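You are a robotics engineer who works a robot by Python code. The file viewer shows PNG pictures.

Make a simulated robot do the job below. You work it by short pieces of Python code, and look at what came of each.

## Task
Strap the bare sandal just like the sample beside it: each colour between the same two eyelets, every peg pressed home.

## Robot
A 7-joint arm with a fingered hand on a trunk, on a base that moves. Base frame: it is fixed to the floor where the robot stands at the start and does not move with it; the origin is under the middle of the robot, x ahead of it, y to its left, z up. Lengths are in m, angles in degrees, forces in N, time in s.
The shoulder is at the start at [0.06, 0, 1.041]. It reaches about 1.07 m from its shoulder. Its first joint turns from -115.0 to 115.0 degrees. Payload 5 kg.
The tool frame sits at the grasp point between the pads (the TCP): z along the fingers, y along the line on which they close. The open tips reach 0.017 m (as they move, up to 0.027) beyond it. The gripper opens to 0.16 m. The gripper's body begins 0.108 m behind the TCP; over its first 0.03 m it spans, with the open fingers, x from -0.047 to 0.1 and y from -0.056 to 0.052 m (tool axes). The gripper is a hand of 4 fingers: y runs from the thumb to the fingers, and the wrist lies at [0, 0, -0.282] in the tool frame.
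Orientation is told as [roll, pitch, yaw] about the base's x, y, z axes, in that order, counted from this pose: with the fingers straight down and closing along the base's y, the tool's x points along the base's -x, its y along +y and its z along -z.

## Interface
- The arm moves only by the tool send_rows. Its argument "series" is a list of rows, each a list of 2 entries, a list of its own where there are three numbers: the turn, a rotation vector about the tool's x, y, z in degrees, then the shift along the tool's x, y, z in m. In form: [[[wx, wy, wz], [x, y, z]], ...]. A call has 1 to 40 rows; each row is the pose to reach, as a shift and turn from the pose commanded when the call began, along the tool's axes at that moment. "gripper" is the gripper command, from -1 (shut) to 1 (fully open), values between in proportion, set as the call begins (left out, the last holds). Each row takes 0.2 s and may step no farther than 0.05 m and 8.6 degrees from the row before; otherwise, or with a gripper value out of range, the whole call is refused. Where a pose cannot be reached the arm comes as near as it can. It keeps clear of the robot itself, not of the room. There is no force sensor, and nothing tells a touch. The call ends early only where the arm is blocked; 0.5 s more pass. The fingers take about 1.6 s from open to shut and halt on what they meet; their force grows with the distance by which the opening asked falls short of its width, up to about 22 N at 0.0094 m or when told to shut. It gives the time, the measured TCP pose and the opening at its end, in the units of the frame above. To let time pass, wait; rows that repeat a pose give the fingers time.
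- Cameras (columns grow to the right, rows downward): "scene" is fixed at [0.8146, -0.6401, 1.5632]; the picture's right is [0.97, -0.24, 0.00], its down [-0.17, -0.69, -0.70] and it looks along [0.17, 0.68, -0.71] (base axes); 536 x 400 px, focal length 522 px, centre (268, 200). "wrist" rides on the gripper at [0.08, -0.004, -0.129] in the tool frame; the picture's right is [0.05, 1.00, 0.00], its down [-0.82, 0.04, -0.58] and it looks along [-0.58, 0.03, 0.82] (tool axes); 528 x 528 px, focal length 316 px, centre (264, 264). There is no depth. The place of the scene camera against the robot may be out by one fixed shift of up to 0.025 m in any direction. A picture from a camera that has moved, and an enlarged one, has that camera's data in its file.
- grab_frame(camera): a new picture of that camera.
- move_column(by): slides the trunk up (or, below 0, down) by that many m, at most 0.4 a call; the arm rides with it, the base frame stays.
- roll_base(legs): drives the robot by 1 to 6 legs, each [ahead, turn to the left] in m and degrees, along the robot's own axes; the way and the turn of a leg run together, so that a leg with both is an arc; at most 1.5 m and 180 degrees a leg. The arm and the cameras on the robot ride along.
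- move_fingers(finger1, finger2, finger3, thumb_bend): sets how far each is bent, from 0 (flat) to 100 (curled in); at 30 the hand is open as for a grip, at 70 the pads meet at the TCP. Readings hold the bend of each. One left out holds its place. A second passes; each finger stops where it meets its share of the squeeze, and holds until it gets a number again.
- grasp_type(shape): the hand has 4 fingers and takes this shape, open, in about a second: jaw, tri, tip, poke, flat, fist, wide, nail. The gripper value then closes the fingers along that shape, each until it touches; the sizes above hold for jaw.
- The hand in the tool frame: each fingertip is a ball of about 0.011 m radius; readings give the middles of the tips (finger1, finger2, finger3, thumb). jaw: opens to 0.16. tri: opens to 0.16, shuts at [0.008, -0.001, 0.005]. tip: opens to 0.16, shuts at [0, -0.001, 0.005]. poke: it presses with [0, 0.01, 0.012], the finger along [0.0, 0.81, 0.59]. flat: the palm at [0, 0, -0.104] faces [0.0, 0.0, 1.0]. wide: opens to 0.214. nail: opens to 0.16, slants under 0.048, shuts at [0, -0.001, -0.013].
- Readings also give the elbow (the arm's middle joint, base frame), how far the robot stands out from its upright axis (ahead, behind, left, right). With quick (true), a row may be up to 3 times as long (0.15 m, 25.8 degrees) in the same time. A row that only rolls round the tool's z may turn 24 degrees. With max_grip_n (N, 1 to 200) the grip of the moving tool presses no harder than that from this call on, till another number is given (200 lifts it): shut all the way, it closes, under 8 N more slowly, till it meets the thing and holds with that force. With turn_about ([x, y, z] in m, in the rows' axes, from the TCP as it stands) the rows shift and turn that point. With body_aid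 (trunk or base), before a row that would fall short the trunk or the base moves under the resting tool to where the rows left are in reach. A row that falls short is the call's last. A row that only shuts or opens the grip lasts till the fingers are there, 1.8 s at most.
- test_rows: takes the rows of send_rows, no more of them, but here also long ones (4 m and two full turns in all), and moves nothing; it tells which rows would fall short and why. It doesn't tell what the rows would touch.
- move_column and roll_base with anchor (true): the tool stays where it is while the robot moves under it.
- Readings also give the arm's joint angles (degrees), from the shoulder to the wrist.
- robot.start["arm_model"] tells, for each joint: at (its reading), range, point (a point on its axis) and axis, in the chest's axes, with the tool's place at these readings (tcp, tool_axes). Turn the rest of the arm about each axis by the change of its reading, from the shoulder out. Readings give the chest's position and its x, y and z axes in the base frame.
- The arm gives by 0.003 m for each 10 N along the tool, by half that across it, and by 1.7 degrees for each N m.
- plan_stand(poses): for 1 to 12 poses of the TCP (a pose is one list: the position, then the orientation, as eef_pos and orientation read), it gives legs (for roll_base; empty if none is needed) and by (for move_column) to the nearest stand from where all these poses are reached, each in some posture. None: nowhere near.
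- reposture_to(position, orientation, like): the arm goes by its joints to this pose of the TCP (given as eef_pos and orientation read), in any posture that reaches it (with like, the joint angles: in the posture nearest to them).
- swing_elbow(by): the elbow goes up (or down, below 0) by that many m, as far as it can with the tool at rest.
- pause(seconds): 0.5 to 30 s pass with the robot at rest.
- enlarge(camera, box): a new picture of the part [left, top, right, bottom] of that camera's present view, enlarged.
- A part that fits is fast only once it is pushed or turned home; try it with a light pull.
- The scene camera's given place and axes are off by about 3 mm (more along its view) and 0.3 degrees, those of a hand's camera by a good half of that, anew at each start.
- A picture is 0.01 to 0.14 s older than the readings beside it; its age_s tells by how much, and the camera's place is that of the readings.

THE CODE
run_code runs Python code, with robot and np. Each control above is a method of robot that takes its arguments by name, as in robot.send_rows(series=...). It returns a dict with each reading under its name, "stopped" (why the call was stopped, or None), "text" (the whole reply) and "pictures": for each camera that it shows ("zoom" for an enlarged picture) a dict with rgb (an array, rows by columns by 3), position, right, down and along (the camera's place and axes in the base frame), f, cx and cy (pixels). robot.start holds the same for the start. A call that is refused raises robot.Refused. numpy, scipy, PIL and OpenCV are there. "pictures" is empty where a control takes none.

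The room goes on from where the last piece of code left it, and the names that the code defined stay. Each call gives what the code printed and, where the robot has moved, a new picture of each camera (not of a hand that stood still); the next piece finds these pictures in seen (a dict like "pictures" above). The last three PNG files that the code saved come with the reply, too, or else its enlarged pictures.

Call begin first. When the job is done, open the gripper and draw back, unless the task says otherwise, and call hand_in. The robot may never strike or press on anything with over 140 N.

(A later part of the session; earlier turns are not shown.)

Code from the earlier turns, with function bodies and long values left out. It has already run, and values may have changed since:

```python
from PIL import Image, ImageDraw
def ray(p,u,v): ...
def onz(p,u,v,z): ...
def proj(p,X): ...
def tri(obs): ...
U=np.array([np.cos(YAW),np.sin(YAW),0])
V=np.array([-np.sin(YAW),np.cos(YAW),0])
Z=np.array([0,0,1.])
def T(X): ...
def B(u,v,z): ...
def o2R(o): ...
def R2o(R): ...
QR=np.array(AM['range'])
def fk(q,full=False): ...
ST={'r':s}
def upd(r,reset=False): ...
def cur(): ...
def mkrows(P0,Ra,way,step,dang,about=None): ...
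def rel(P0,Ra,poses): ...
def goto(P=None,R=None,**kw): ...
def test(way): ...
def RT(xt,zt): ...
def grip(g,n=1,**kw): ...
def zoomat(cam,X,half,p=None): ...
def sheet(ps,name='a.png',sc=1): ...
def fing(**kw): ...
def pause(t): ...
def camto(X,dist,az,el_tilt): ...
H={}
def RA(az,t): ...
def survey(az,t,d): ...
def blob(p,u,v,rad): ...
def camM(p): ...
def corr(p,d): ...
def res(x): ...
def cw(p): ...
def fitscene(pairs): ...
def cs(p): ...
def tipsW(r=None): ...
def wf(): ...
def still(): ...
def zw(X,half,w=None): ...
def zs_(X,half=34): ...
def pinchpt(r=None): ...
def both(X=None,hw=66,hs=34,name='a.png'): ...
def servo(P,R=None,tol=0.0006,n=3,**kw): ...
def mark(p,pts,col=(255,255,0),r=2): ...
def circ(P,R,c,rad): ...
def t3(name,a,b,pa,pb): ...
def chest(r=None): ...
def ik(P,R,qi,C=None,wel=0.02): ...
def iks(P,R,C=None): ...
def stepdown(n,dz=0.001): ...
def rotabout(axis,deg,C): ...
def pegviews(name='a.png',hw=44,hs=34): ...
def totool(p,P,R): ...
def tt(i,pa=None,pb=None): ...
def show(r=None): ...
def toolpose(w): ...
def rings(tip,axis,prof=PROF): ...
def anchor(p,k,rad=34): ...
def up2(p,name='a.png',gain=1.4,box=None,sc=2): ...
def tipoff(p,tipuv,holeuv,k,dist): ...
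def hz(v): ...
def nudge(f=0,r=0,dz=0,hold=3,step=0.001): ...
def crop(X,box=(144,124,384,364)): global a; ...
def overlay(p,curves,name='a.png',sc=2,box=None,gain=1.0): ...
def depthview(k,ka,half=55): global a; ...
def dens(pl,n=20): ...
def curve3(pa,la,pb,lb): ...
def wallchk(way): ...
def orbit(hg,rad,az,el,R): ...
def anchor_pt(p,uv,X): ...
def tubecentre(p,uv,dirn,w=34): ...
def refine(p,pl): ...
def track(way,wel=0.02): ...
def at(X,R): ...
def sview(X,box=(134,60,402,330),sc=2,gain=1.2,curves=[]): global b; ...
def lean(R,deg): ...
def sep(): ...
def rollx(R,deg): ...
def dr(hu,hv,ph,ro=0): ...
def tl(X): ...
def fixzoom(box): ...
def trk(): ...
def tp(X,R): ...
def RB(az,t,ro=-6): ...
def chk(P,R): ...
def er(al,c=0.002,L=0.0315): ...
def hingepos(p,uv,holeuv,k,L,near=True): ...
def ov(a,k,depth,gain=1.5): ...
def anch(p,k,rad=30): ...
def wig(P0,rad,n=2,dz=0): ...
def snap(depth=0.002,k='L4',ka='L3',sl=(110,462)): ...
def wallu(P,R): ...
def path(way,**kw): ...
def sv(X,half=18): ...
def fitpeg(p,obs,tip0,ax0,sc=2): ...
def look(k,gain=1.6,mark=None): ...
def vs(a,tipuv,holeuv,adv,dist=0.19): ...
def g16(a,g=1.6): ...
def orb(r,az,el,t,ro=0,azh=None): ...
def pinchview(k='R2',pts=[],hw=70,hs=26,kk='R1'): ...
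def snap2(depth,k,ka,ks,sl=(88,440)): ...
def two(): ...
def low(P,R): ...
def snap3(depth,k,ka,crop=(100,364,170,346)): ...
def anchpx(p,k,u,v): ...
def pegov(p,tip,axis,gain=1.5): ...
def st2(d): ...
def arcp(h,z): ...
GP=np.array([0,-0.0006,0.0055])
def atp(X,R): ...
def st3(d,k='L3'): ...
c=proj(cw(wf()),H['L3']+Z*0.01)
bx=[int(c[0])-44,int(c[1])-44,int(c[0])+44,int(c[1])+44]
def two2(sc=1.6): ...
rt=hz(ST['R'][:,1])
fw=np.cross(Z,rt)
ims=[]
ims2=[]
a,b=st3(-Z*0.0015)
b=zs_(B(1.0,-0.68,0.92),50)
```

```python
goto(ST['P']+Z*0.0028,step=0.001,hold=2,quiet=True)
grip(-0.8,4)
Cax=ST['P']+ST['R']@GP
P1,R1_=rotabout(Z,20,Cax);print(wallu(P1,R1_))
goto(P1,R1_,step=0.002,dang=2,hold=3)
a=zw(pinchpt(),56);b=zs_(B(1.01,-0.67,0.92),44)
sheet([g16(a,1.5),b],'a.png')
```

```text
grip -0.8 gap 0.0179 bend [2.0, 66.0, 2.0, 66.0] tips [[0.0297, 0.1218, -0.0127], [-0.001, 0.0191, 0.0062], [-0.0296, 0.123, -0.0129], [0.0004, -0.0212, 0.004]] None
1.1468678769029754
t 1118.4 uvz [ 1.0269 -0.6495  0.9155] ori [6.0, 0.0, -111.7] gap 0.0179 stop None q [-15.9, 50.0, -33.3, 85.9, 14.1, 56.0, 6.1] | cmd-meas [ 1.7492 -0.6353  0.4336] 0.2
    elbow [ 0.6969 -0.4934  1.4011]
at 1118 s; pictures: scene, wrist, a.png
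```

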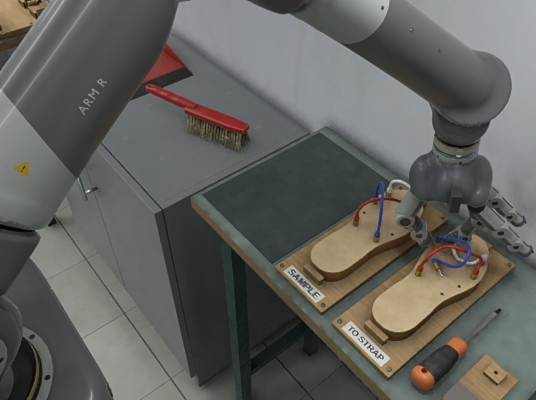

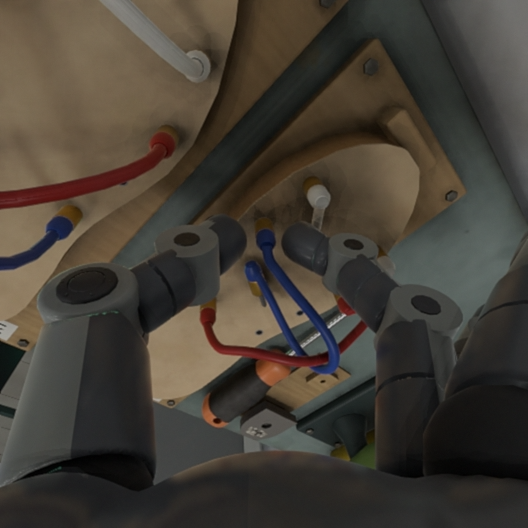

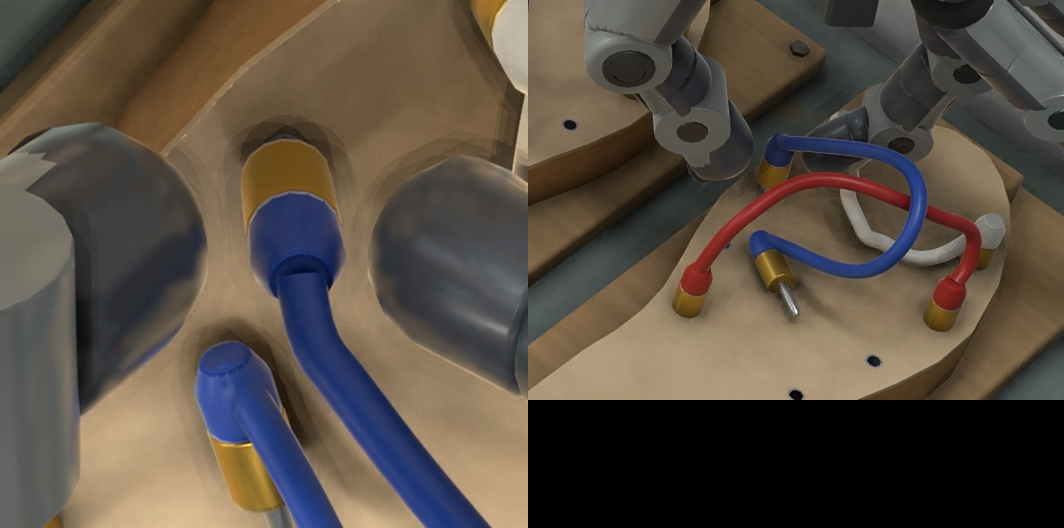

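```python
nudge(f=0.3,r=0.6,dz=0.0)
grip(-1,5,max_grip_n=22)
a0=zw(pinchpt(),56)
Cax=ST['P']+ST['R']@GP
P1,R1_=rotabout(Z,-21,Cax)
goto(P1,R1_,step=0.002,dang=2,hold=3)
a=zw(pinchpt(),56);b=zs_(B(1.01,-0.67,0.92),44)
sheet([g16(a0,1.5),g16(a,1.5),b],'a.png');print(sep())
```

```text
grip -1 gap 0.0077 bend [21.0, 69.0, 15.0, 69.0] tips [[0.0302, 0.1007, 0.0021], [-0.0008, 0.0128, 0.0057], [-0.0297, 0.1063, -0.0017], [0.0006, -0.0136, 0.0029]] None
t 1125.5 uvz [ 1.0279 -0.6492  0.9159] ori [5.9, 0.1, -132.6] gap 0.0078 stop None q [-19.5, 53.0, -39.1, 83.9, 16.4, 60.5, 24.1] | cmd-meas [ 1.3569 -1.1681  0.0336] 0.17
    elbow [ 0.7027 -0.4743  1.3884]
26.0
at 1126 s; pictures: scene, wrist, a.png
```

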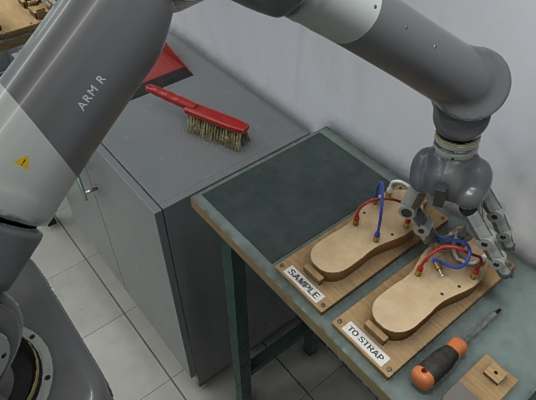

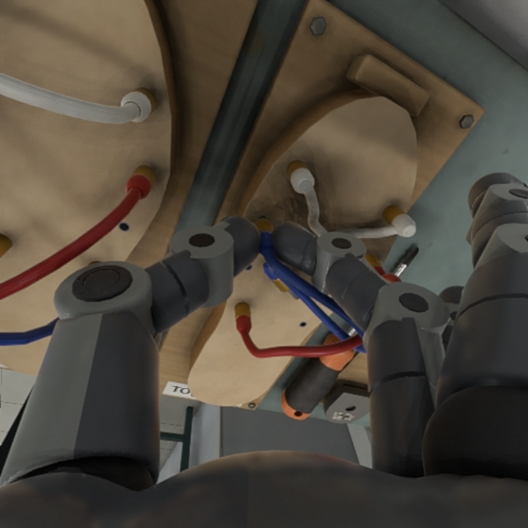

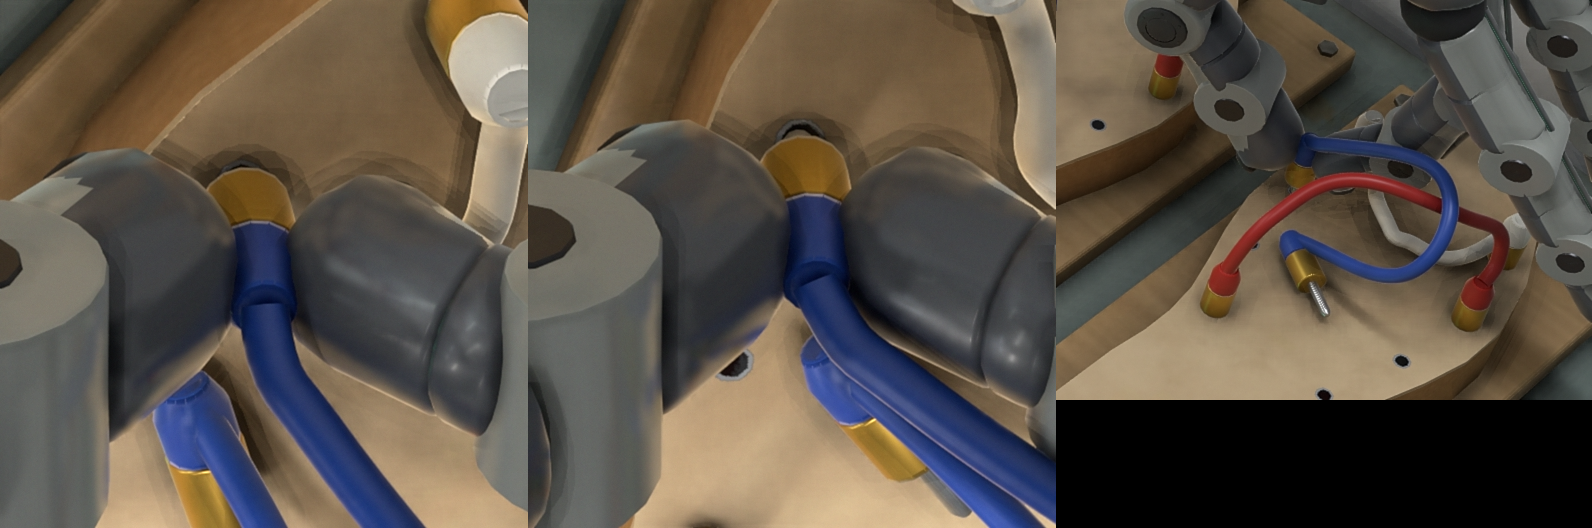

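```python
print(ST['r']['bend'])
goto(ST['P']+hz(ST['R'][:,0])*0.0006-Z*0.003,step=0.001,hold=2,quiet=True)
stepdown(10,0.001)
a=zw(pinchpt(),56);b=zs_(H['L3']+Z*0.012,20)
sheet([g16(a,1.5),g16(b,1.2)],'a.png')
```

```text
[21.0, 69.0, 15.0, 69.0]
[ 1.0298 -0.6502  0.9119] [ 1.0286 -0.6488  0.9153] 3.4 [5.9, 0.2, -132.5] [[-0.8, 12.8, 5.7], [0.1, -13.1, 3.3]]
[ 1.0298 -0.6502  0.9109] [ 1.0286 -0.6487  0.9152] 4.3 [6.0, 0.2, -132.5] [[-0.8, 12.8, 5.7], [0.1, -13.1, 3.3]]
[ 1.0298 -0.6502  0.9099] [ 1.0288 -0.6487  0.9133] 3.4 [5.9, 0.2, -132.5] [[-0.8, 12.8, 5.7], [0.1, -13.1, 3.3]]
[ 1.0298 -0.6502  0.9089] [ 1.0288 -0.6487  0.913 ] 4.1 [6.0, 0.2, -132.5] [[-0.8, 12.8, 5.7], [0.1, -13.1, 3.3]]
[ 1.0298 -0.6502  0.9079] [ 1.0291 -0.6481  0.9124] 4.5 [6.0, 0.2, -132.5] [[-0.8, 12.8, 5.7], [0.1, -13.1, 3.3]]
[ 1.0298 -0.6502  0.9069] [ 1.0282 -0.6489  0.9125] 5.6 [6.0, 0.2, -132.6] [[-0.8, 12.8, 5.7], [0.1, -13.1, 3.3]]
[ 1.0298 -0.6502  0.9059] [ 1.0286 -0.6499  0.9121] 6.2 [6.0, 0.2, -132.5] [[-0.8, 12.8, 5.7], [0.1, -13.1, 3.3]]
[ 1.0298 -0.6502  0.9049] [ 1.0286 -0.6499  0.9121] 7.2 [6.0, 0.2, -132.5] [[-0.8, 12.8, 5.7], [0.1, -13.1, 3.3]]
[ 1.0298 -0.6502  0.9039] [ 1.0287 -0.6494  0.9109] 7.0 [6.1, 0.2, -132.5] [[-0.8, 12.8, 5.7], [0.1, -13.1, 3.3]]
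[ 1.0298 -0.6502  0.9029] [ 1.029  -0.6494  0.9074] 4.5 [6.0, 0.1, -132.5] [[-0.8, 12.8, 5.7], [0.1, -13.1, 3.3]]
at 1134 s; pictures: scene, wrist, a.png
```

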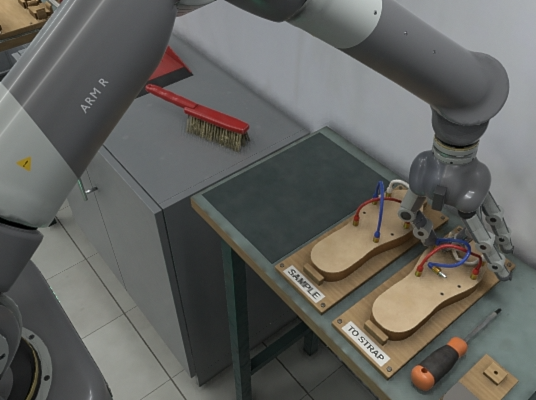

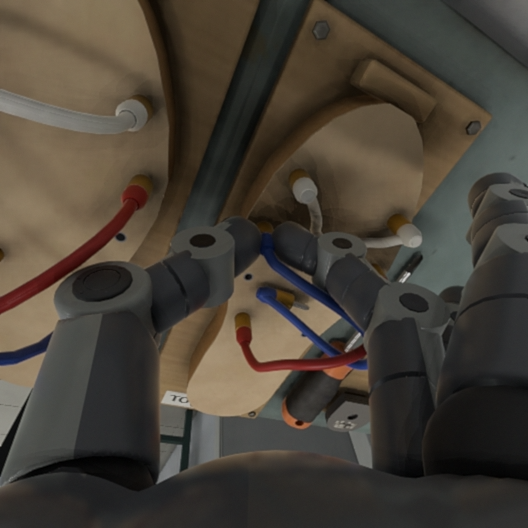

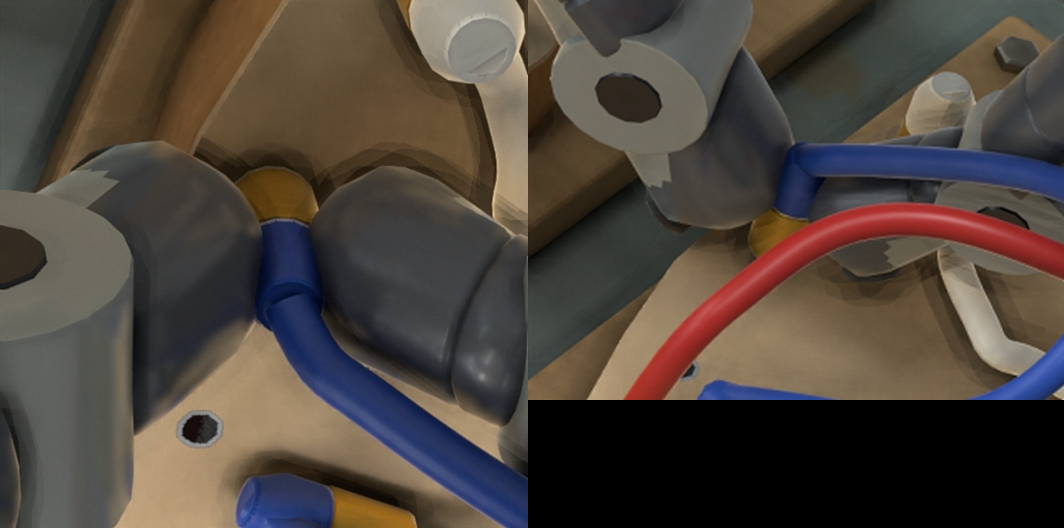

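```python
stepdown(5,0.001)
a=zw(pinchpt(),56);b=zs_(H['L3']+Z*0.012,20)
sheet([g16(a,1.5),ov(b,'L3',0.0128,1.2)],'a.png')
```

```text
[ 1.0298 -0.6502  0.9019] [ 1.0293 -0.6479  0.906 ] 4.1 [6.0, 0.2, -132.5] [[-0.8, 12.8, 5.7], [0.1, -13.1, 3.3]]
[ 1.0298 -0.6502  0.9009] [ 1.0293 -0.6479  0.9059] 5.0 [6.0, 0.2, -132.5] [[-0.8, 12.8, 5.7], [0.1, -13.1, 3.3]]
[ 1.0298 -0.6502  0.8999] [ 1.0291 -0.6478  0.9058] 5.9 [6.1, 0.2, -132.5] [[-0.8, 12.8, 5.7], [0.1, -13.1, 3.3]]
[ 1.0298 -0.6502  0.8989] [ 1.0292 -0.6479  0.9056] 6.7 [6.0, 0.2, -132.5] [[-0.8, 12.8, 5.7], [0.1, -13.1, 3.3]]
[ 1.0298 -0.6502  0.8979] [ 1.0283 -0.6484  0.9058] 7.9 [6.2, 0.4, -132.5] [[-0.8, 12.8, 5.7], [0.1, -13.1, 3.3]]
at 1139 s; pictures: scene, wrist, a.png
```

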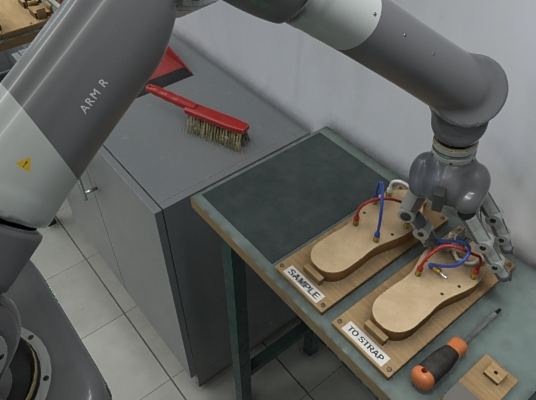

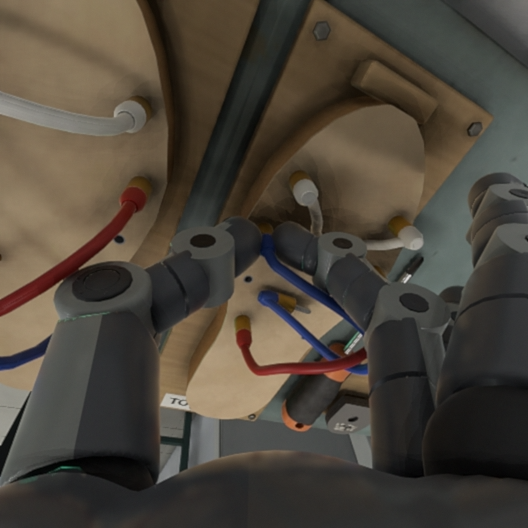

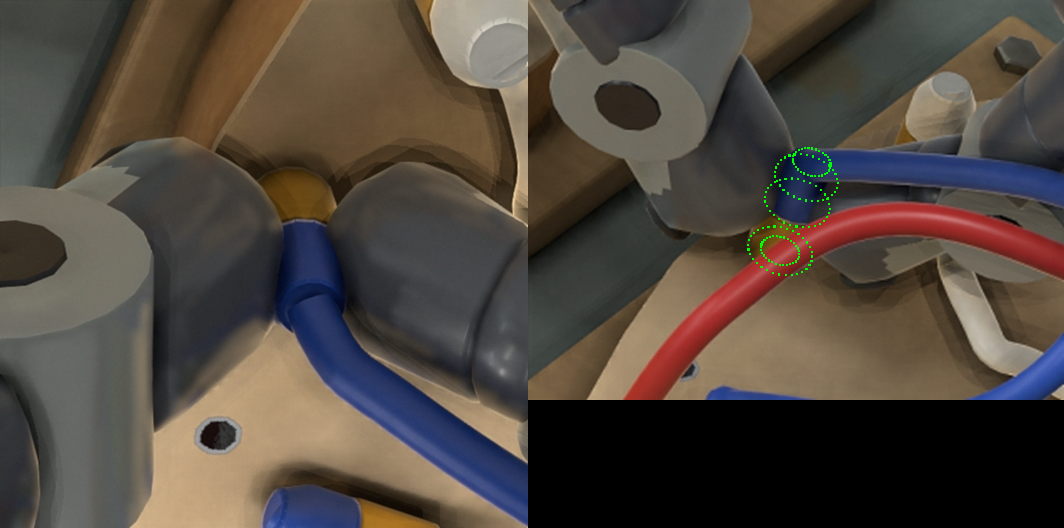

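```python
goto(ST['P']+Z*0.0075,step=0.002,hold=2,quiet=True)
grip(-0.8,4)
goto(ST['P']+Z*0.012+hz(ST['R'][:,0])*0.004,step=0.003,hold=1,quiet=True)
goto(ST['P']+Z*0.06,step=0.006,hold=2)
w=wf();X=B(1.0,-0.685,0.92)
a=zw(X,100,w);b=zs_(X,44)
sheet([g16(a,1.3),b],'a.png')
```

```text
grip -0.8 gap 0.0164 bend [2.0, 66.0, 2.0, 66.0] tips [[0.0295, 0.1242, -0.0152], [0.0001, 0.0177, 0.0061], [-0.0297, 0.1246, -0.0138], [0.0003, -0.0216, 0.0039]] None
t 1145.8 uvz [ 1.032  -0.6468  0.9767] ori [5.9, 0.1, -132.4] gap 0.0165 stop None q [-21.1, 49.2, -42.3, 81.7, 12.0, 68.2, 23.0] | cmd-meas [ 1.517  -1.7999  0.7336] 0.17
    elbow [ 0.6891 -0.4699  1.4095]
at 1146 s; pictures: scene, wrist, a.png
```

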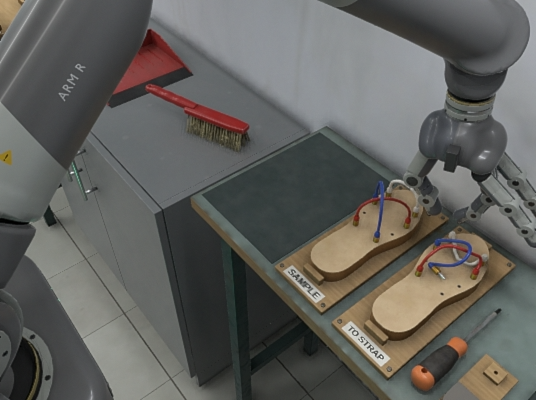

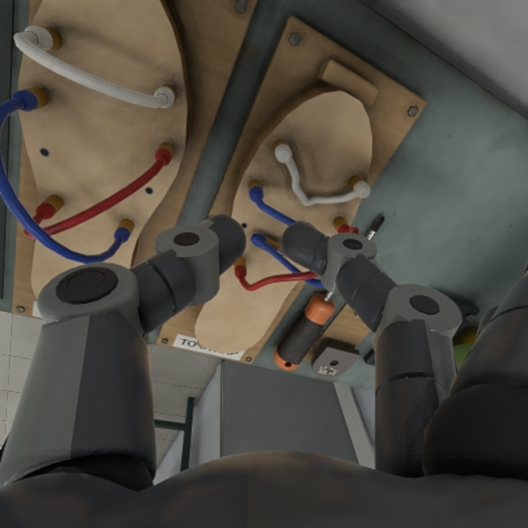

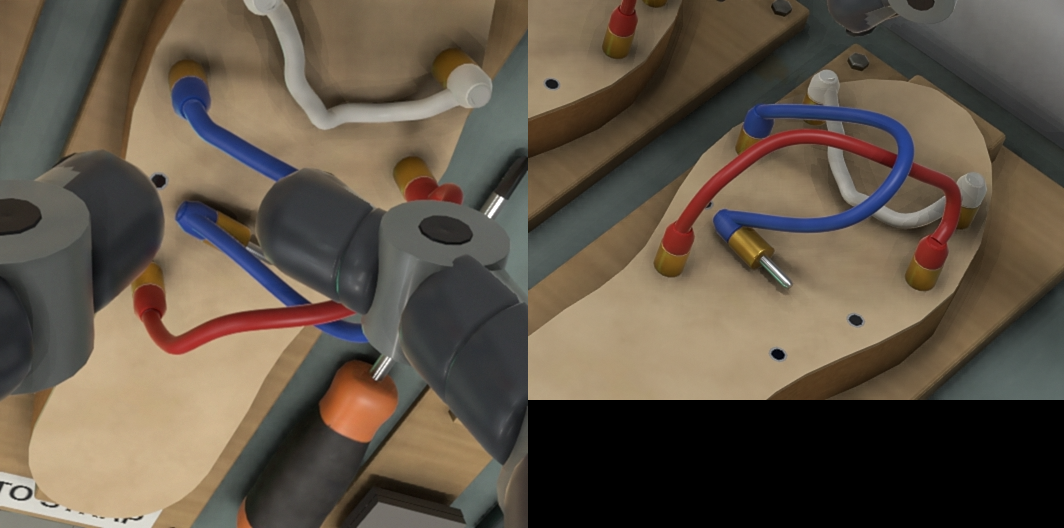

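```python
goto(ST['P']+Z*0.025,step=0.01,quiet=True)
goto(B(0.945,-0.745,0.985),RB(45,5,0),step=0.012,dang=3,hold=3)
w=wf();X=B(1.005,-0.685,0.92)
aw=zw(X,88,w)
goto(B(0.93,-0.80,1.03),RB(45,0,0),step=0.012,dang=3,hold=3)
w2=wf();aw2=zw(X,66,w2);b=zs_(X,40)
sheet([g16(aw,1.3),g16(aw2,1.3),b],'a.png')
for p in (aw,aw2,b): print([(k,proj(p,H[k]).round().tolist()) for k in ['R1','R2','L2']])
```

```text
t 1149.9 uvz [ 0.9421 -0.7438  0.9867] ori [0.1, 4.9, -110.8] gap 0.0165 stop None q [-3.9, 37.3, -32.9, 95.5, 12.9, 63.1, -13.4] | cmd-meas [ 2.9434 -1.1612 -1.7   ] 0.34
    elbow [ 0.645  -0.5639  1.4656]
t 1152.2 uvz [ 0.9293 -0.7983  1.0311] ori [-0.2, 0.0, -110.8] gap 0.0165 stop None q [-1.7, 36.8, -36.1, 89.7, 3.7, 72.4, -15.4] | cmd-meas [ 0.659  -1.7337 -1.1   ] 0.36
    elbow [ 0.6429 -0.5782  1.4679]
[('R1', [214.0, 399.0]), ('R2', [345.0, 322.0]), ('L2', [133.0, 47.0])]
[('R1', [247.0, 125.0]), ('R2', [415.0, 5.0]), ('L2', [106.0, -426.0])]
[('R1', [241.0, 380.0]), ('R2', [326.0, 342.0]), ('L2', [161.0, 213.0])]
at 1152 s; pictures: scene, wrist, a.png
```

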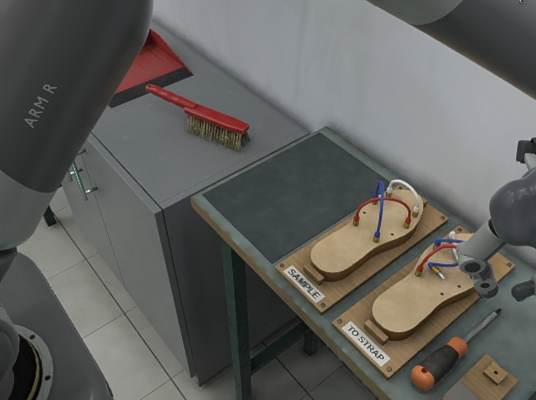

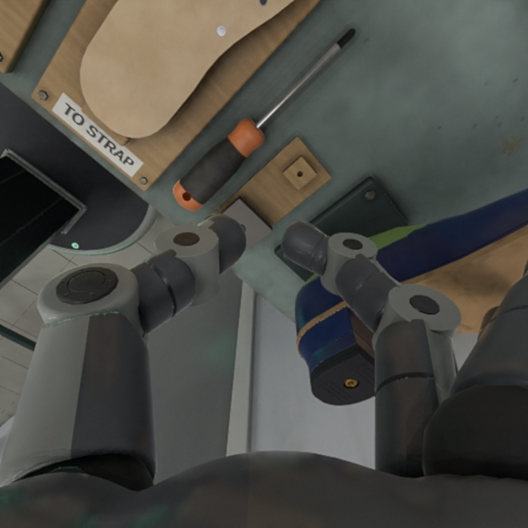

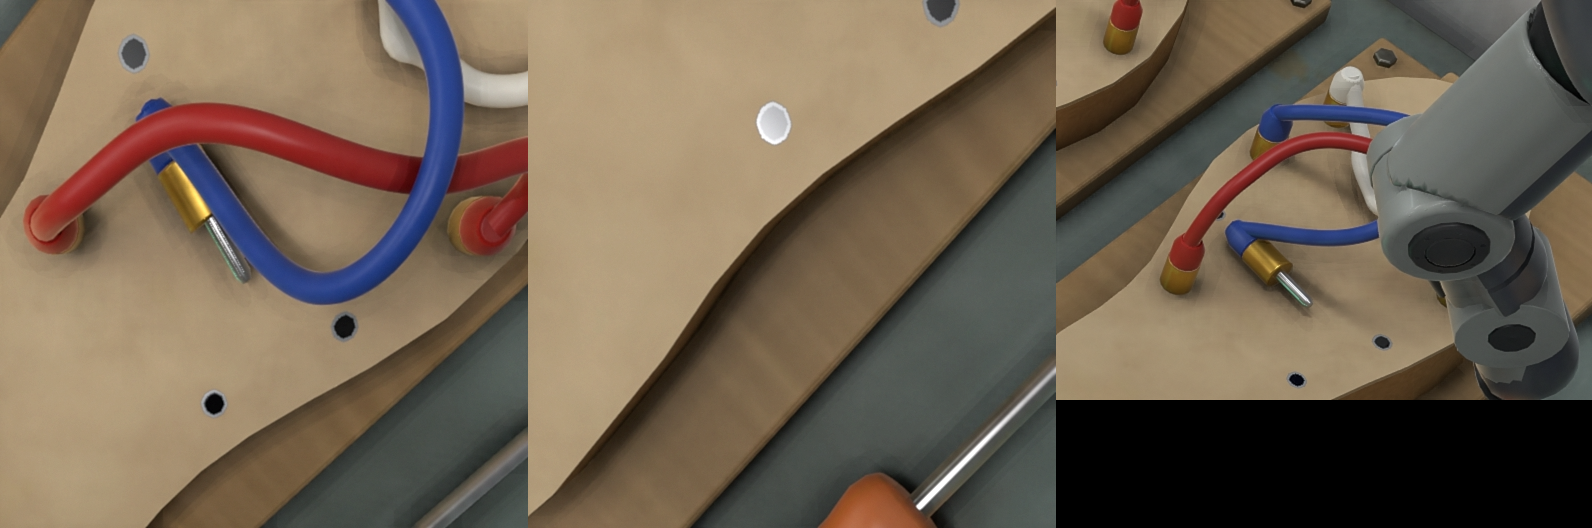

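```python
goto(B(0.985,-0.715,1.05),RB(45,0,0),step=0.015,dang=3,hold=3)
X=B(1.005,-0.685,0.92)
aw2=zw(X,66);b=zs_(X,40)
sheet([g16(aw,1.3),g16(aw2,1.3),b],'a.png')
for p in (aw,aw2,b): print([(k,proj(p,H[k]).round().tolist()) for k in ['R1','R2','L2']])
```

```text
t 1154.2 uvz [ 0.9856 -0.7146  1.0501] ori [-0.2, 0.0, -110.8] gap 0.0165 stop None q [-9.5, 39.4, -36.4, 82.5, 2.3, 78.3, -7.5] | cmd-meas [-0.6174 -0.4324 -0.1   ] 0.36
    elbow [ 0.6563 -0.5378  1.459 ]
[('R1', [214.0, 399.0]), ('R2', [345.0, 322.0]), ('L2', [133.0, 47.0])]
[('R1', [230.0, 456.0]), ('R2', [357.0, 385.0]), ('L2', [144.0, 141.0])]
[('R1', [241.0, 380.0]), ('R2', [326.0, 342.0]), ('L2', [161.0, 213.0])]
at 1154 s; pictures: scene, wrist, a.png
```

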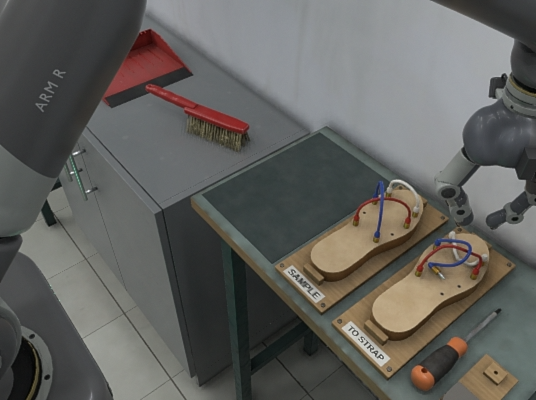

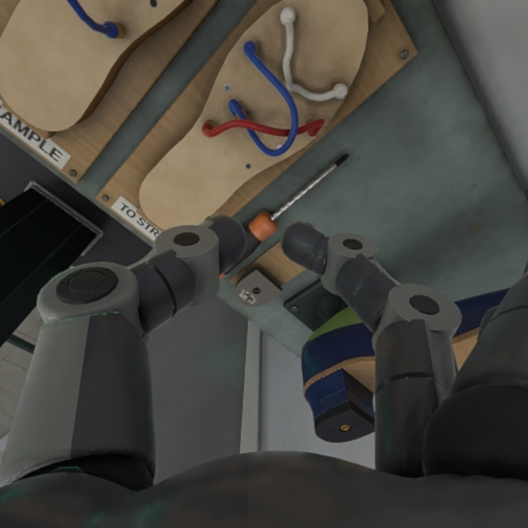

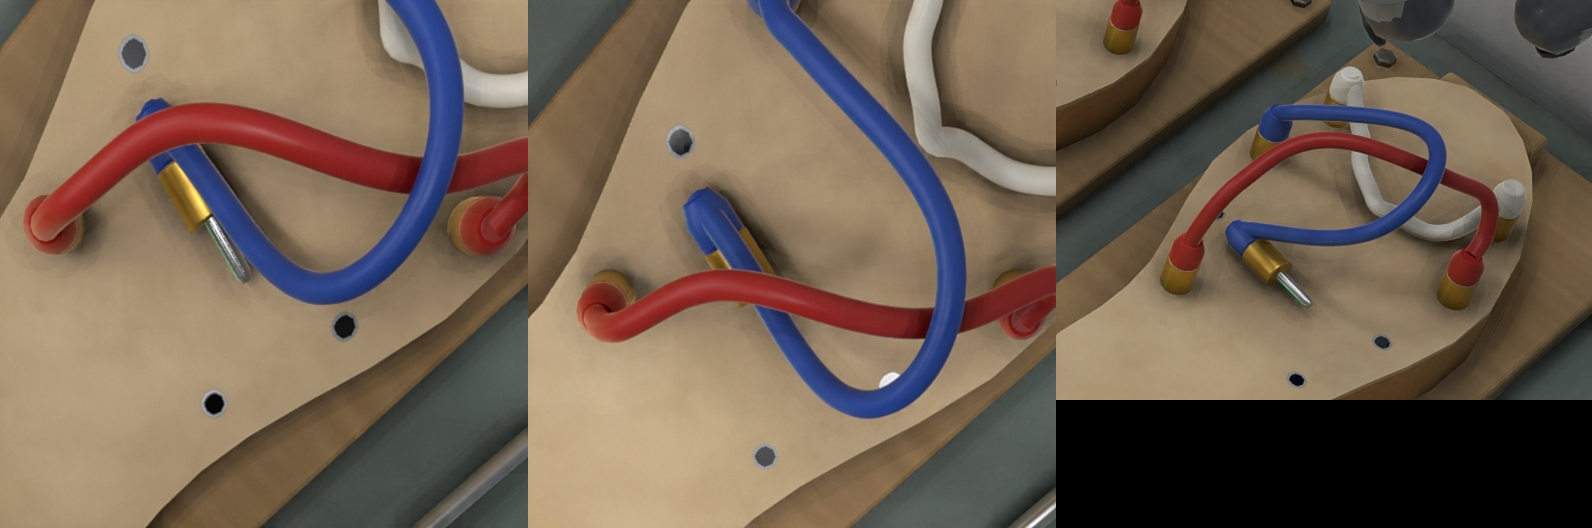

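```python
from scipy.interpolate import CubicSpline
from scipy.optimize import least_squares
v1=anchpx(aw,'R1',214,403);v2=anchpx(aw2,'R1',765-528,456);v3=anchpx(b,'R1',1296-1056,380)
def fitcurve(views,polys,init,fixed={},ns=160):
    init=np.array(init);n=len(init)
    def cur_(x):
        C=x.reshape(n,3);return CubicSpline(np.linspace(0,1,n),C)(np.linspace(0,1,ns)),C
    def f(x):
        S,C=cur_(x);r=[]
        for p,pl in zip(views,polys):
            d=S-p['position'];w=d@p['along'];uv=np.stack([p['cx']+p['f']*(d@p['right'])/w,p['cy']+p['f']*(d@p['down'])/w],1);sc=np.mean(w)/p['f']*1000
            A=uv[:-1];Bb=uv[1:]-A
            for q in pl:
                t=np.clip(((q-A)*Bb).sum(1)/((Bb*Bb).sum(1)+1e-9),0,1);r.append(np.min(np.linalg.norm(A+Bb*t[:,None]-q,axis=1))*sc)
        L=np.linalg.norm(np.diff(C,axis=0),axis=1);r+=list((L-L.mean())*300)
        r+=list((np.diff(C,2,axis=0)*30).ravel())
        for i,Xf in fixed.items(): r+=list((C[i]-Xf)*1000)
        return np.array(r)
    so=least_squares(f,init.ravel(),x_scale=0.001,max_nfev=60);S,C=cur_(so.x)
    print('rms',np.sqrt(np.mean(so.fun**2)),'len',np.linalg.norm(np.diff(S,axis=0),axis=1).sum());return S
def P_(l,dx=0): return np.array(l,float)-[dx,0]
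h2,e=tri([(v1,158,118),(v2,708-528,209),(v3,1240-1056,233)]);print(T(h2),e)
p2,e=tri([(v1,245,277),(v3,1308-1056,303)]);print('tip2',T(p2),e)
pb=[P_([(185,160),(225,215),(262,260),(295,283),(330,289),(375,270),(410,232),(437,175),(447,110),(437,50),(410,5)]),
P_([(735,245),(770,305),(805,362),(838,393),(870,404),(905,390),(935,355),(951,290),(948,240),(925,185),(880,130),(830,80),(792,35)],528),
P_([(1280,234),(1330,238),(1370,231),(1405,213),(1430,182),(1437,155),(1425,130),(1390,118),(1330,113),(1290,114)],1056)]
init=[T(h2),(0.99,-0.685,0.91),(0.992,-0.705,0.925),(1.005,-0.715,0.942),(1.022,-0.705,0.95),(1.03,-0.685,0.94),(1.03,-0.667,0.922),(1.0306,-0.65,0.908)]
SB=fitcurve([v1,v2,v3],pb,[B(*x) for x in init],{0:h2,-1:H['L3']+Z*0.0187})
pr=[P_([(85,185),(130,150),(170,127),(210,122),(270,135),(340,160),(410,174),(470,170),(525,157)]),
P_([(620,328),(660,305),(700,290),(745,286),(810,300),(870,318),(930,322),(990,303),(1050,280)],528),
P_([(1205,215),(1240,183),(1285,153),(1325,140),(1360,143),(1400,157),(1445,175),(1480,188),(1491,210),(1483,240)],1056)]
init=[(0.9667,-0.6655,0.908),(0.977,-0.67,0.927),(0.991,-0.676,0.943),(1.003,-0.694,0.95),(1.018,-0.71,0.946),(1.036,-0.72,0.93),(1.0312,-0.7238,0.908)]
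SR=fitcurve([v1,v2,v3],pr,[B(*x) for x in init],{0:H['L1']+Z*0.0187,-1:H['R3']+Z*0.0187})
def arclen(S): return np.r_[0,np.cumsum(np.linalg.norm(np.diff(S,axis=0),axis=1))]
sb=arclen(SB)
for s in np.arange(0,sb[-1],0.01):
    i=np.searchsorted(sb,s);t=SB[min(i+1,159)]-SB[max(i-1,0)];print(round(s,3),T(SB[i]),T(t/np.linalg.norm(t)).round(2),'dred',np.min(np.linalg.norm(SR-SB[i],axis=1)).round(4))
print([T(x).round(3).tolist() for x in SR[::16]])
sheet([overlay(v,[SB[::3],SR[::3]],name=None,sc=1) for v in (v1,v2,v3)],'a.png')
```

```text
shift [0.6 0.6 0. ]
shift [-1.1  1.1  0. ]
shift [ 0.2 -0.1  0. ]
[ 0.9948 -0.6673  0.8939] [0.0005 0.0005 0.0001]
tip2 [ 0.9892 -0.6986  0.8944] [0.0001 0.0001]
rms 0.27271659736705317 len 0.1617941646676706
rms 0.292568542896882 len 0.1479026690198369
0.0 [ 0.9946 -0.6673  0.8939] [ 0.1  -0.7   0.71] dred 0.0313
0.01 [ 0.995  -0.6746  0.901 ] [-0.03 -0.73  0.68] dred 0.0305
0.02 [ 0.9944 -0.6821  0.9079] [-0.08 -0.74  0.67] dred 0.0323
0.03 [ 0.9937 -0.6895  0.9147] [-0.04 -0.73  0.69] dred 0.0313
0.04 [ 0.9938 -0.6967  0.9218] [ 0.08 -0.69  0.72] dred 0.0308
0.05 [ 0.9956 -0.7034  0.9293] [ 0.29 -0.6   0.75] dred 0.0259
0.06 [ 0.9999 -0.7086  0.9369] [ 0.56 -0.39  0.73] dred 0.0198
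0.07 [ 1.0069 -0.7106  0.9433] [0.84 0.02 0.54] dred 0.0132
0.08 [ 1.0153 -0.7087  0.9473] [0.89 0.35 0.29] dred 0.0068
0.09 [ 1.0241 -0.7034  0.9486] [ 0.75  0.66 -0.07] dred 0.0071
0.1 [ 1.0296 -0.696   0.9459] [ 0.37  0.82 -0.44] dred 0.0136
0.11 [ 1.0318 -0.6874  0.9406] [ 0.08  0.83 -0.55] dred 0.0213
0.12 [ 1.0318 -0.6795  0.9355] [-0.06  0.84 -0.53] dred 0.0285
0.13 [ 1.0307 -0.671   0.9301] [-0.14  0.82 -0.55] dred 0.0347
0.14 [ 1.0294 -0.6631  0.9243] [-0.11  0.76 -0.64] dred 0.0398
0.15 [ 1.029  -0.6562  0.9174] [ 0.03  0.64 -0.76] dred 0.0462
0.16 [ 1.0304 -0.6504  0.9088] [ 0.24  0.45 -0.86] dred 0.0548
[[0.967, -0.665, 0.908], [0.966, -0.668, 0.924], [0.976, -0.669, 0.934], [0.99, -0.672, 0.941], [1.001, -0.679, 0.946], [1.008, -0.689, 0.949], [1.015, -0.7, 0.946], [1.025, -0.709, 0.94], [1.037, -0.716, 0.932], [1.041, -0.72, 0.921]]
at 1154 s; pictures: a.png
```

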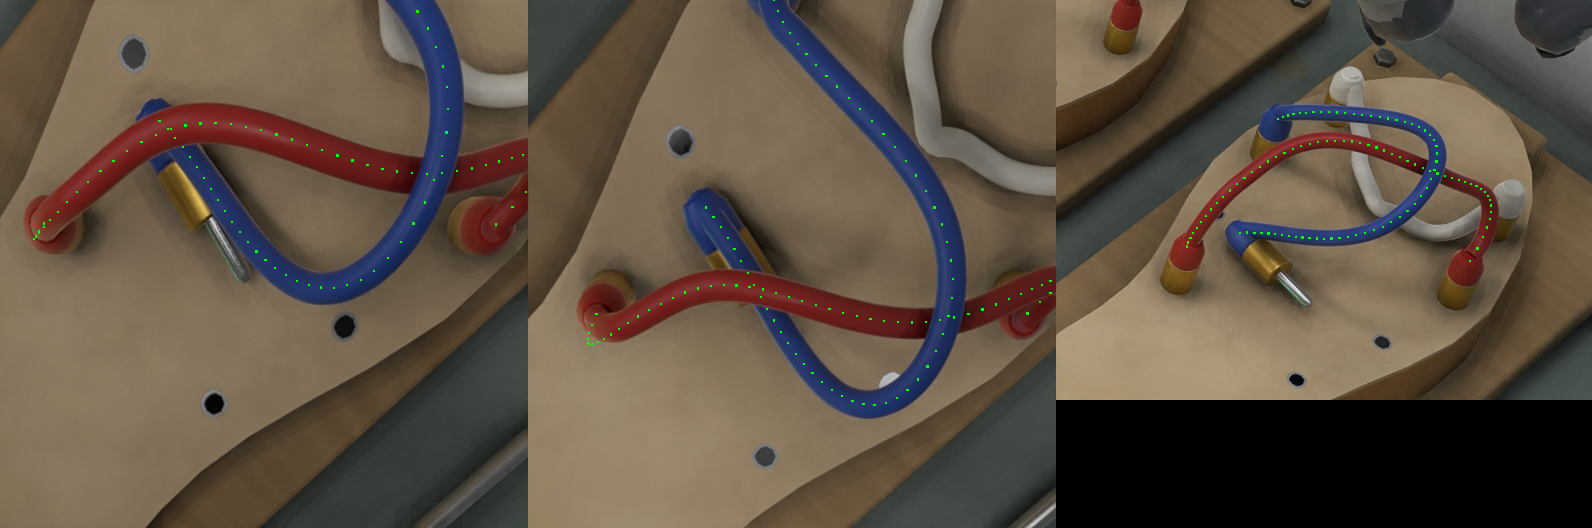

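```python
cam0=dict(position=np.array([0.08,-0.004,-0.129]),right=np.array([0.05,1,0.0]),down=np.array([-0.82,0.04,-0.58]),along=np.array([-0.58,0.03,0.82]),f=316,cx=264,cy=264)
w=wf();Pm,Rm=cur()
cam0=dict(position=Rm.T@(np.array(w['position'])-Pm),right=Rm.T@w['right'],down=Rm.T@w['down'],along=Rm.T@w['along'],f=w['f'],cx=w['cx'],cy=w['cy'])
def onx(u,v,x):
    o,d=ray(cam0,u,v);return o+d*(x-o[0])/d[0]
for nm,uv in dict(th_d=(202,239),th_k=(98,283),f_d=(341,243),f_k=(408,301),o_th_d=(185,239),o_th_k=(84,285),o_f_d=(352,243),o_f_k=(424,304)).items():
    print(nm,[(onx(*uv,x)*1000).round(1).tolist() for x in (0.010,0.013,0.016)])
print(QR, ST['r']['fingertips'])
s=zs_(pinchpt()+Z*0.04,50);sheet([s,w],'a.png')
```

```text
th_d [[10.0, -27.3, -8.6], [13.0, -26.4, -13.5], [16.0, -25.4, -18.5]]
th_k [[10.0, -58.6, -41.5], [13.0, -56.3, -45.1], [16.0, -54.1, -48.7]]
f_d [[10.0, 34.8, -6.8], [13.0, 33.2, -11.8], [16.0, 31.6, -16.8]]
f_k [[10.0, 51.1, -44.8], [13.0, 48.8, -48.2], [16.0, 46.6, -51.7]]
o_th_d [[10.0, -34.7, -9.2], [13.0, -33.4, -14.1], [16.0, -32.1, -19.1]]
o_th_k [[10.0, -62.8, -42.9], [13.0, -60.4, -46.4], [16.0, -58.0, -50.0]]
o_f_d [[10.0, 39.9, -6.3], [13.0, 38.1, -11.4], [16.0, 36.3, -16.4]]
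o_f_k [[10.0, 56.3, -46.1], [13.0, 53.9, -49.5], [16.0, 51.4, -52.9]]
[[-112.  112.]
 [ -18.  155.]
 [-147.  147.]
 [   2.  147.]
 [-164.  164.]
 [-164.  164.]
 [-172.  172.]] [[0.0295, 0.1242, -0.0152], [0.0, 0.0193, 0.0063], [-0.0299, 0.1252, -0.0167], [0.0003, -0.0216, 0.0039]]
at 1154 s; pictures: a.png
```

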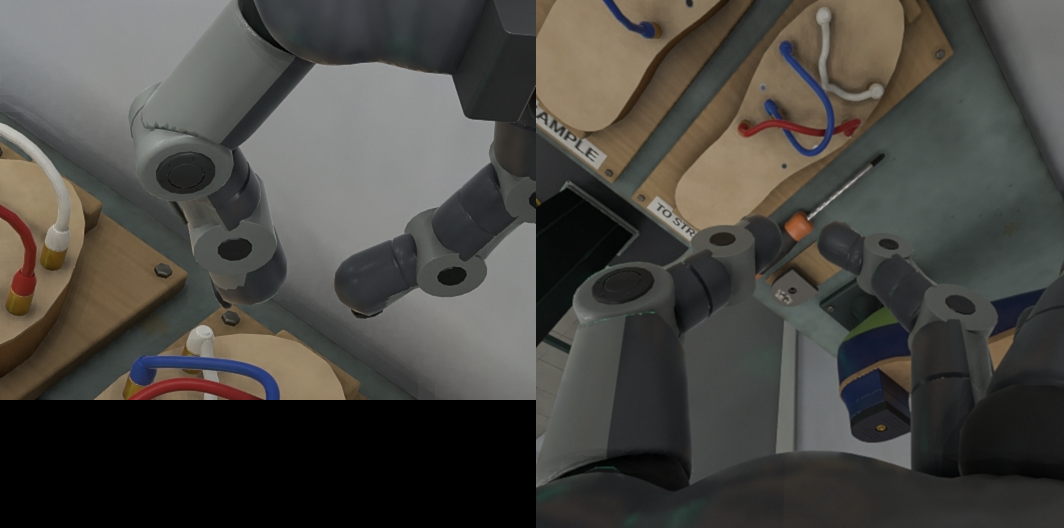

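```python
def seg(a,b,ra,rb,n=5): return [(np.array(a)+(np.array(b)-np.array(a))*t,ra+(rb-ra)*t) for t in np.linspace(0,1,n)]
def handmodel(op=0.0,spare=0.0):
    # op: extra opening per side; spare 0=open(out) 1=shut(down)
    L=[]
    L+=seg((0,-0.0135-op,0.004),(0,-0.027-op*0.85,-0.012),0.011,0.0135)
    L+=seg((0,-0.027-op*0.85,-0.012),(0,-0.056-op*0.5,-0.045),0.0125,0.017,7)
    L+=seg((0,-0.056-op*0.5,-0.045),(0,-0.04,-0.108),0.017,0.017,6)
    L+=seg((0,0.0128+op,0.006),(0,0.0335+op*0.8,-0.011),0.011,0.0135)
    L+=seg((0,0.0335+op*0.8,-0.011),(0,0.049+op*0.6,-0.048),0.0125,0.015,7)
    L+=seg((0,0.049+op*0.6,-0.048),(0,0.035,-0.11),0.014,0.014,6)
    nb=len(L)
    for x in (-0.03,0.03):
        tip=np.array([x,0.125,-0.015])*(1-spare)+np.array([x,0.096,0.004])*spare
        L+=seg(tip,(x,0.07,-0.065),0.012,0.014,7)
    for x in (-0.03,0,0.03):
        for y in (-0.035,0,0.035): L.append((np.array([x,y,-0.128]),0.024))
    L.append((np.array([-0.055,0,-0.14]),0.018));L.append((np.array([0.085,0,-0.13]),0.022))
    L+=seg((0,0,-0.17),(0,0,-0.30),0.05,0.06,4)
    return np.array([l[0] for l in L]),np.array([l[1] for l in L])
def pegpts(k,dv=0): return [(H[k]+V*dv+Z*z,0.0053) for z in (0.004,0.009,0.014,0.0185)]
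def arch(k1,k2,h,dv=0.138):
    A=H[k1]+V*dv+Z*0.02;Bq=H[k2]+V*dv+Z*0.02
    return [((A+Bq)/2+(A-Bq)/2*np.cos(t)*1.03+Z*(h-0.909)*np.sin(t),0.003) for t in np.linspace(0,np.pi,30)]
RIG=[];[RIG.extend(pegpts(k)) for k in ('L1','R3','L3','L4','R4')]
SAM=[];[SAM.extend(pegpts(k,0.138)) for k in ('L1','R3','L3','L4','R4','R1')];SAM+=arch('L1','R3',0.948)+arch('R1','L3',0.965)+arch('L4','R4',0.945)
SCR=[(B(u,-0.785,0.868),0.017) for u in np.arange(0.83,0.951,0.01)]+[(B(u,-0.785,0.864),0.004) for u in np.arange(0.95,1.07,0.006)]
def OB(l): return np.array([x[0] for x in l]),np.array([x[1] for x in l])
def clr(P,R,obs,hm):
    W=P+hm[0]@R.T;d=np.linalg.norm(W[:,None]-obs[0][None],axis=2)-hm[1][:,None]-obs[1][None];return d.min()
def floorclr(P,R,hm):
    W=P+hm[0]@R.T;u=W@U-(np.zeros(3)@U);uv=np.array([T(x) for x in W])
    onsole=(uv[:,1]>-0.745)&(uv[:,0]>0.85)
    return np.min(uv[:,2]-hm[1]-np.where(onsole,0.889,0.861))
hmO=handmodel(0.005,0);hmC=handmodel(0,1)
oR=OB([(x,0.003) for x in SR[::3]]);oRig=OB(RIG);oSam=OB(SAM);oScr=OB(SCR)
GPc=np.array([0,-0.0004,0.005])
res=[]
for s0 in (0.015,0.02,0.025,0.03,0.035,0.04,0.045,0.05):
    i=np.searchsorted(sb,s0);X=SB[i];tg=SB[i+2]-SB[i-2];tg/=np.linalg.norm(tg)
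    oB=OB([(x,0.003) for x,s in zip(SB[::3],sb[::3]) if s>s0+0.03]);best=[]
    for az in range(0,121,6):
        for t in range(0,81,10):
            for ro in range(-40,41,8):
                R=RB(az,t,ro);ob=abs(np.degrees(np.arcsin(tg@R[:,1])))
                if ob>18: continue
                P=X-R@GPc
                c=[min(clr(P,R,o,hmO),clr(P,R,o,hmC)) for o in (oR,oRig,oB,oSam,oScr)]+[min(floorclr(P,R,hmO),floorclr(P,R,hmC))]
                best.append((min(c),az,t,ro,round(ob),np.round(np.array(c)*1000,1).tolist()))
    best.sort(key=lambda x:-x[0]);print('s',s0)
    for x in best[:4]: print('   ',x[1:])
```

```text
s 0.015
    (120, 0, -24, 6, [3.5, 8.0, -3.1, 24.4, 57.2, -2.0])
    (114, 70, -40, 15, [-3.4, -2.9, 11.1, 81.4, -1.7, -3.3])
    (114, 50, -16, 5, [-3.7, 4.0, -4.0, 57.2, 45.9, -1.8])
    (120, 10, -32, 3, [-3.6, 7.2, -2.1, 41.3, 48.4, -4.2])
s 0.02
    (120, 0, -24, 7, [0.9, 11.3, -1.8, 29.3, 56.6, 1.4])
    (114, 0, -24, 4, [0.4, 9.1, -3.5, 34.7, 61.8, 1.4])
    (102, 70, -32, 16, [-1.0, -1.1, 9.3, 86.1, 5.5, -3.6])
    (114, 70, -40, 15, [-3.8, 0.0, 9.6, 85.2, 3.1, 0.1])
s 0.025
    (60, 60, 0, 18, [-1.1, -1.0, 7.5, 86.9, 20.1, 10.8])
    (120, 0, -24, 7, [-1.2, 14.6, -0.6, 33.8, 56.4, 4.8])
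    (102, 70, -32, 17, [-1.9, 1.7, 7.7, 90.0, 10.0, -0.1])
    (114, 0, -24, 3, [-1.5, 12.8, -2.3, 39.5, 61.3, 4.8])
s 0.03
    (54, 40, 8, 15, [-0.7, -0.0, 6.6, 90.7, 18.9, 12.0])
    (54, 50, 8, 15, [1.0, -1.0, 7.0, 91.0, 16.6, 10.8])
    (60, 50, 8, 11, [-1.1, -1.4, 8.3, 92.6, 22.9, 10.8])
    (54, 60, 8, 16, [0.3, -1.9, 7.7, 91.2, 15.2, 9.5])
s 0.035
    (54, 50, 8, 17, [1.6, 1.5, 5.6, 94.9, 19.6, 14.3])
    (54, 60, 8, 18, [2.7, 0.5, 6.5, 95.1, 17.8, 13.0])
    (42, 50, 16, 17, [1.9, 0.4, 7.7, 93.8, 6.6, 5.8])
    (42, 40, 16, 16, [0.3, 0.5, 7.3, 93.5, 8.0, 6.3])
s 0.04
    (48, 30, 16, 16, [1.7, 1.8, 6.5, 98.5, 10.4, 11.6])
    (48, 40, 16, 16, [2.5, 1.7, 6.8, 99.0, 12.5, 9.9])
    (48, 50, 16, 16, [3.1, 1.4, 7.3, 99.4, 11.9, 9.4])
    (48, 60, 16, 17, [2.9, 1.0, 7.4, 99.6, 13.3, 10.0])
s 0.045
    (36, 40, 24, 17, [6.1, 3.9, 8.9, 102.2, 3.3, 3.9])
    (36, 10, 24, 15, [2.1, 4.3, 9.8, 98.6, 2.6, 9.6])
    (42, 60, 24, 17, [3.6, 1.9, 7.5, 104.3, 9.2, 7.4])
    (42, 50, 24, 15, [3.5, 1.8, 7.9, 104.0, 4.7, 4.9])
s 0.05
    (36, 10, 24, 17, [5.0, 7.1, 11.6, 102.5, 6.7, 13.4])
    (42, 40, 24, 18, [4.8, 4.9, 9.2, 107.1, 7.9, 7.7])
    (42, 30, 24, 16, [5.2, 4.8, 9.6, 106.3, 4.7, 8.2])
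    (42, 0, 24, 16, [4.4, 5.2, 10.5, 101.5, 11.4, 18.0])
at 1154 s; pictures: none, as the robot has not moved
```

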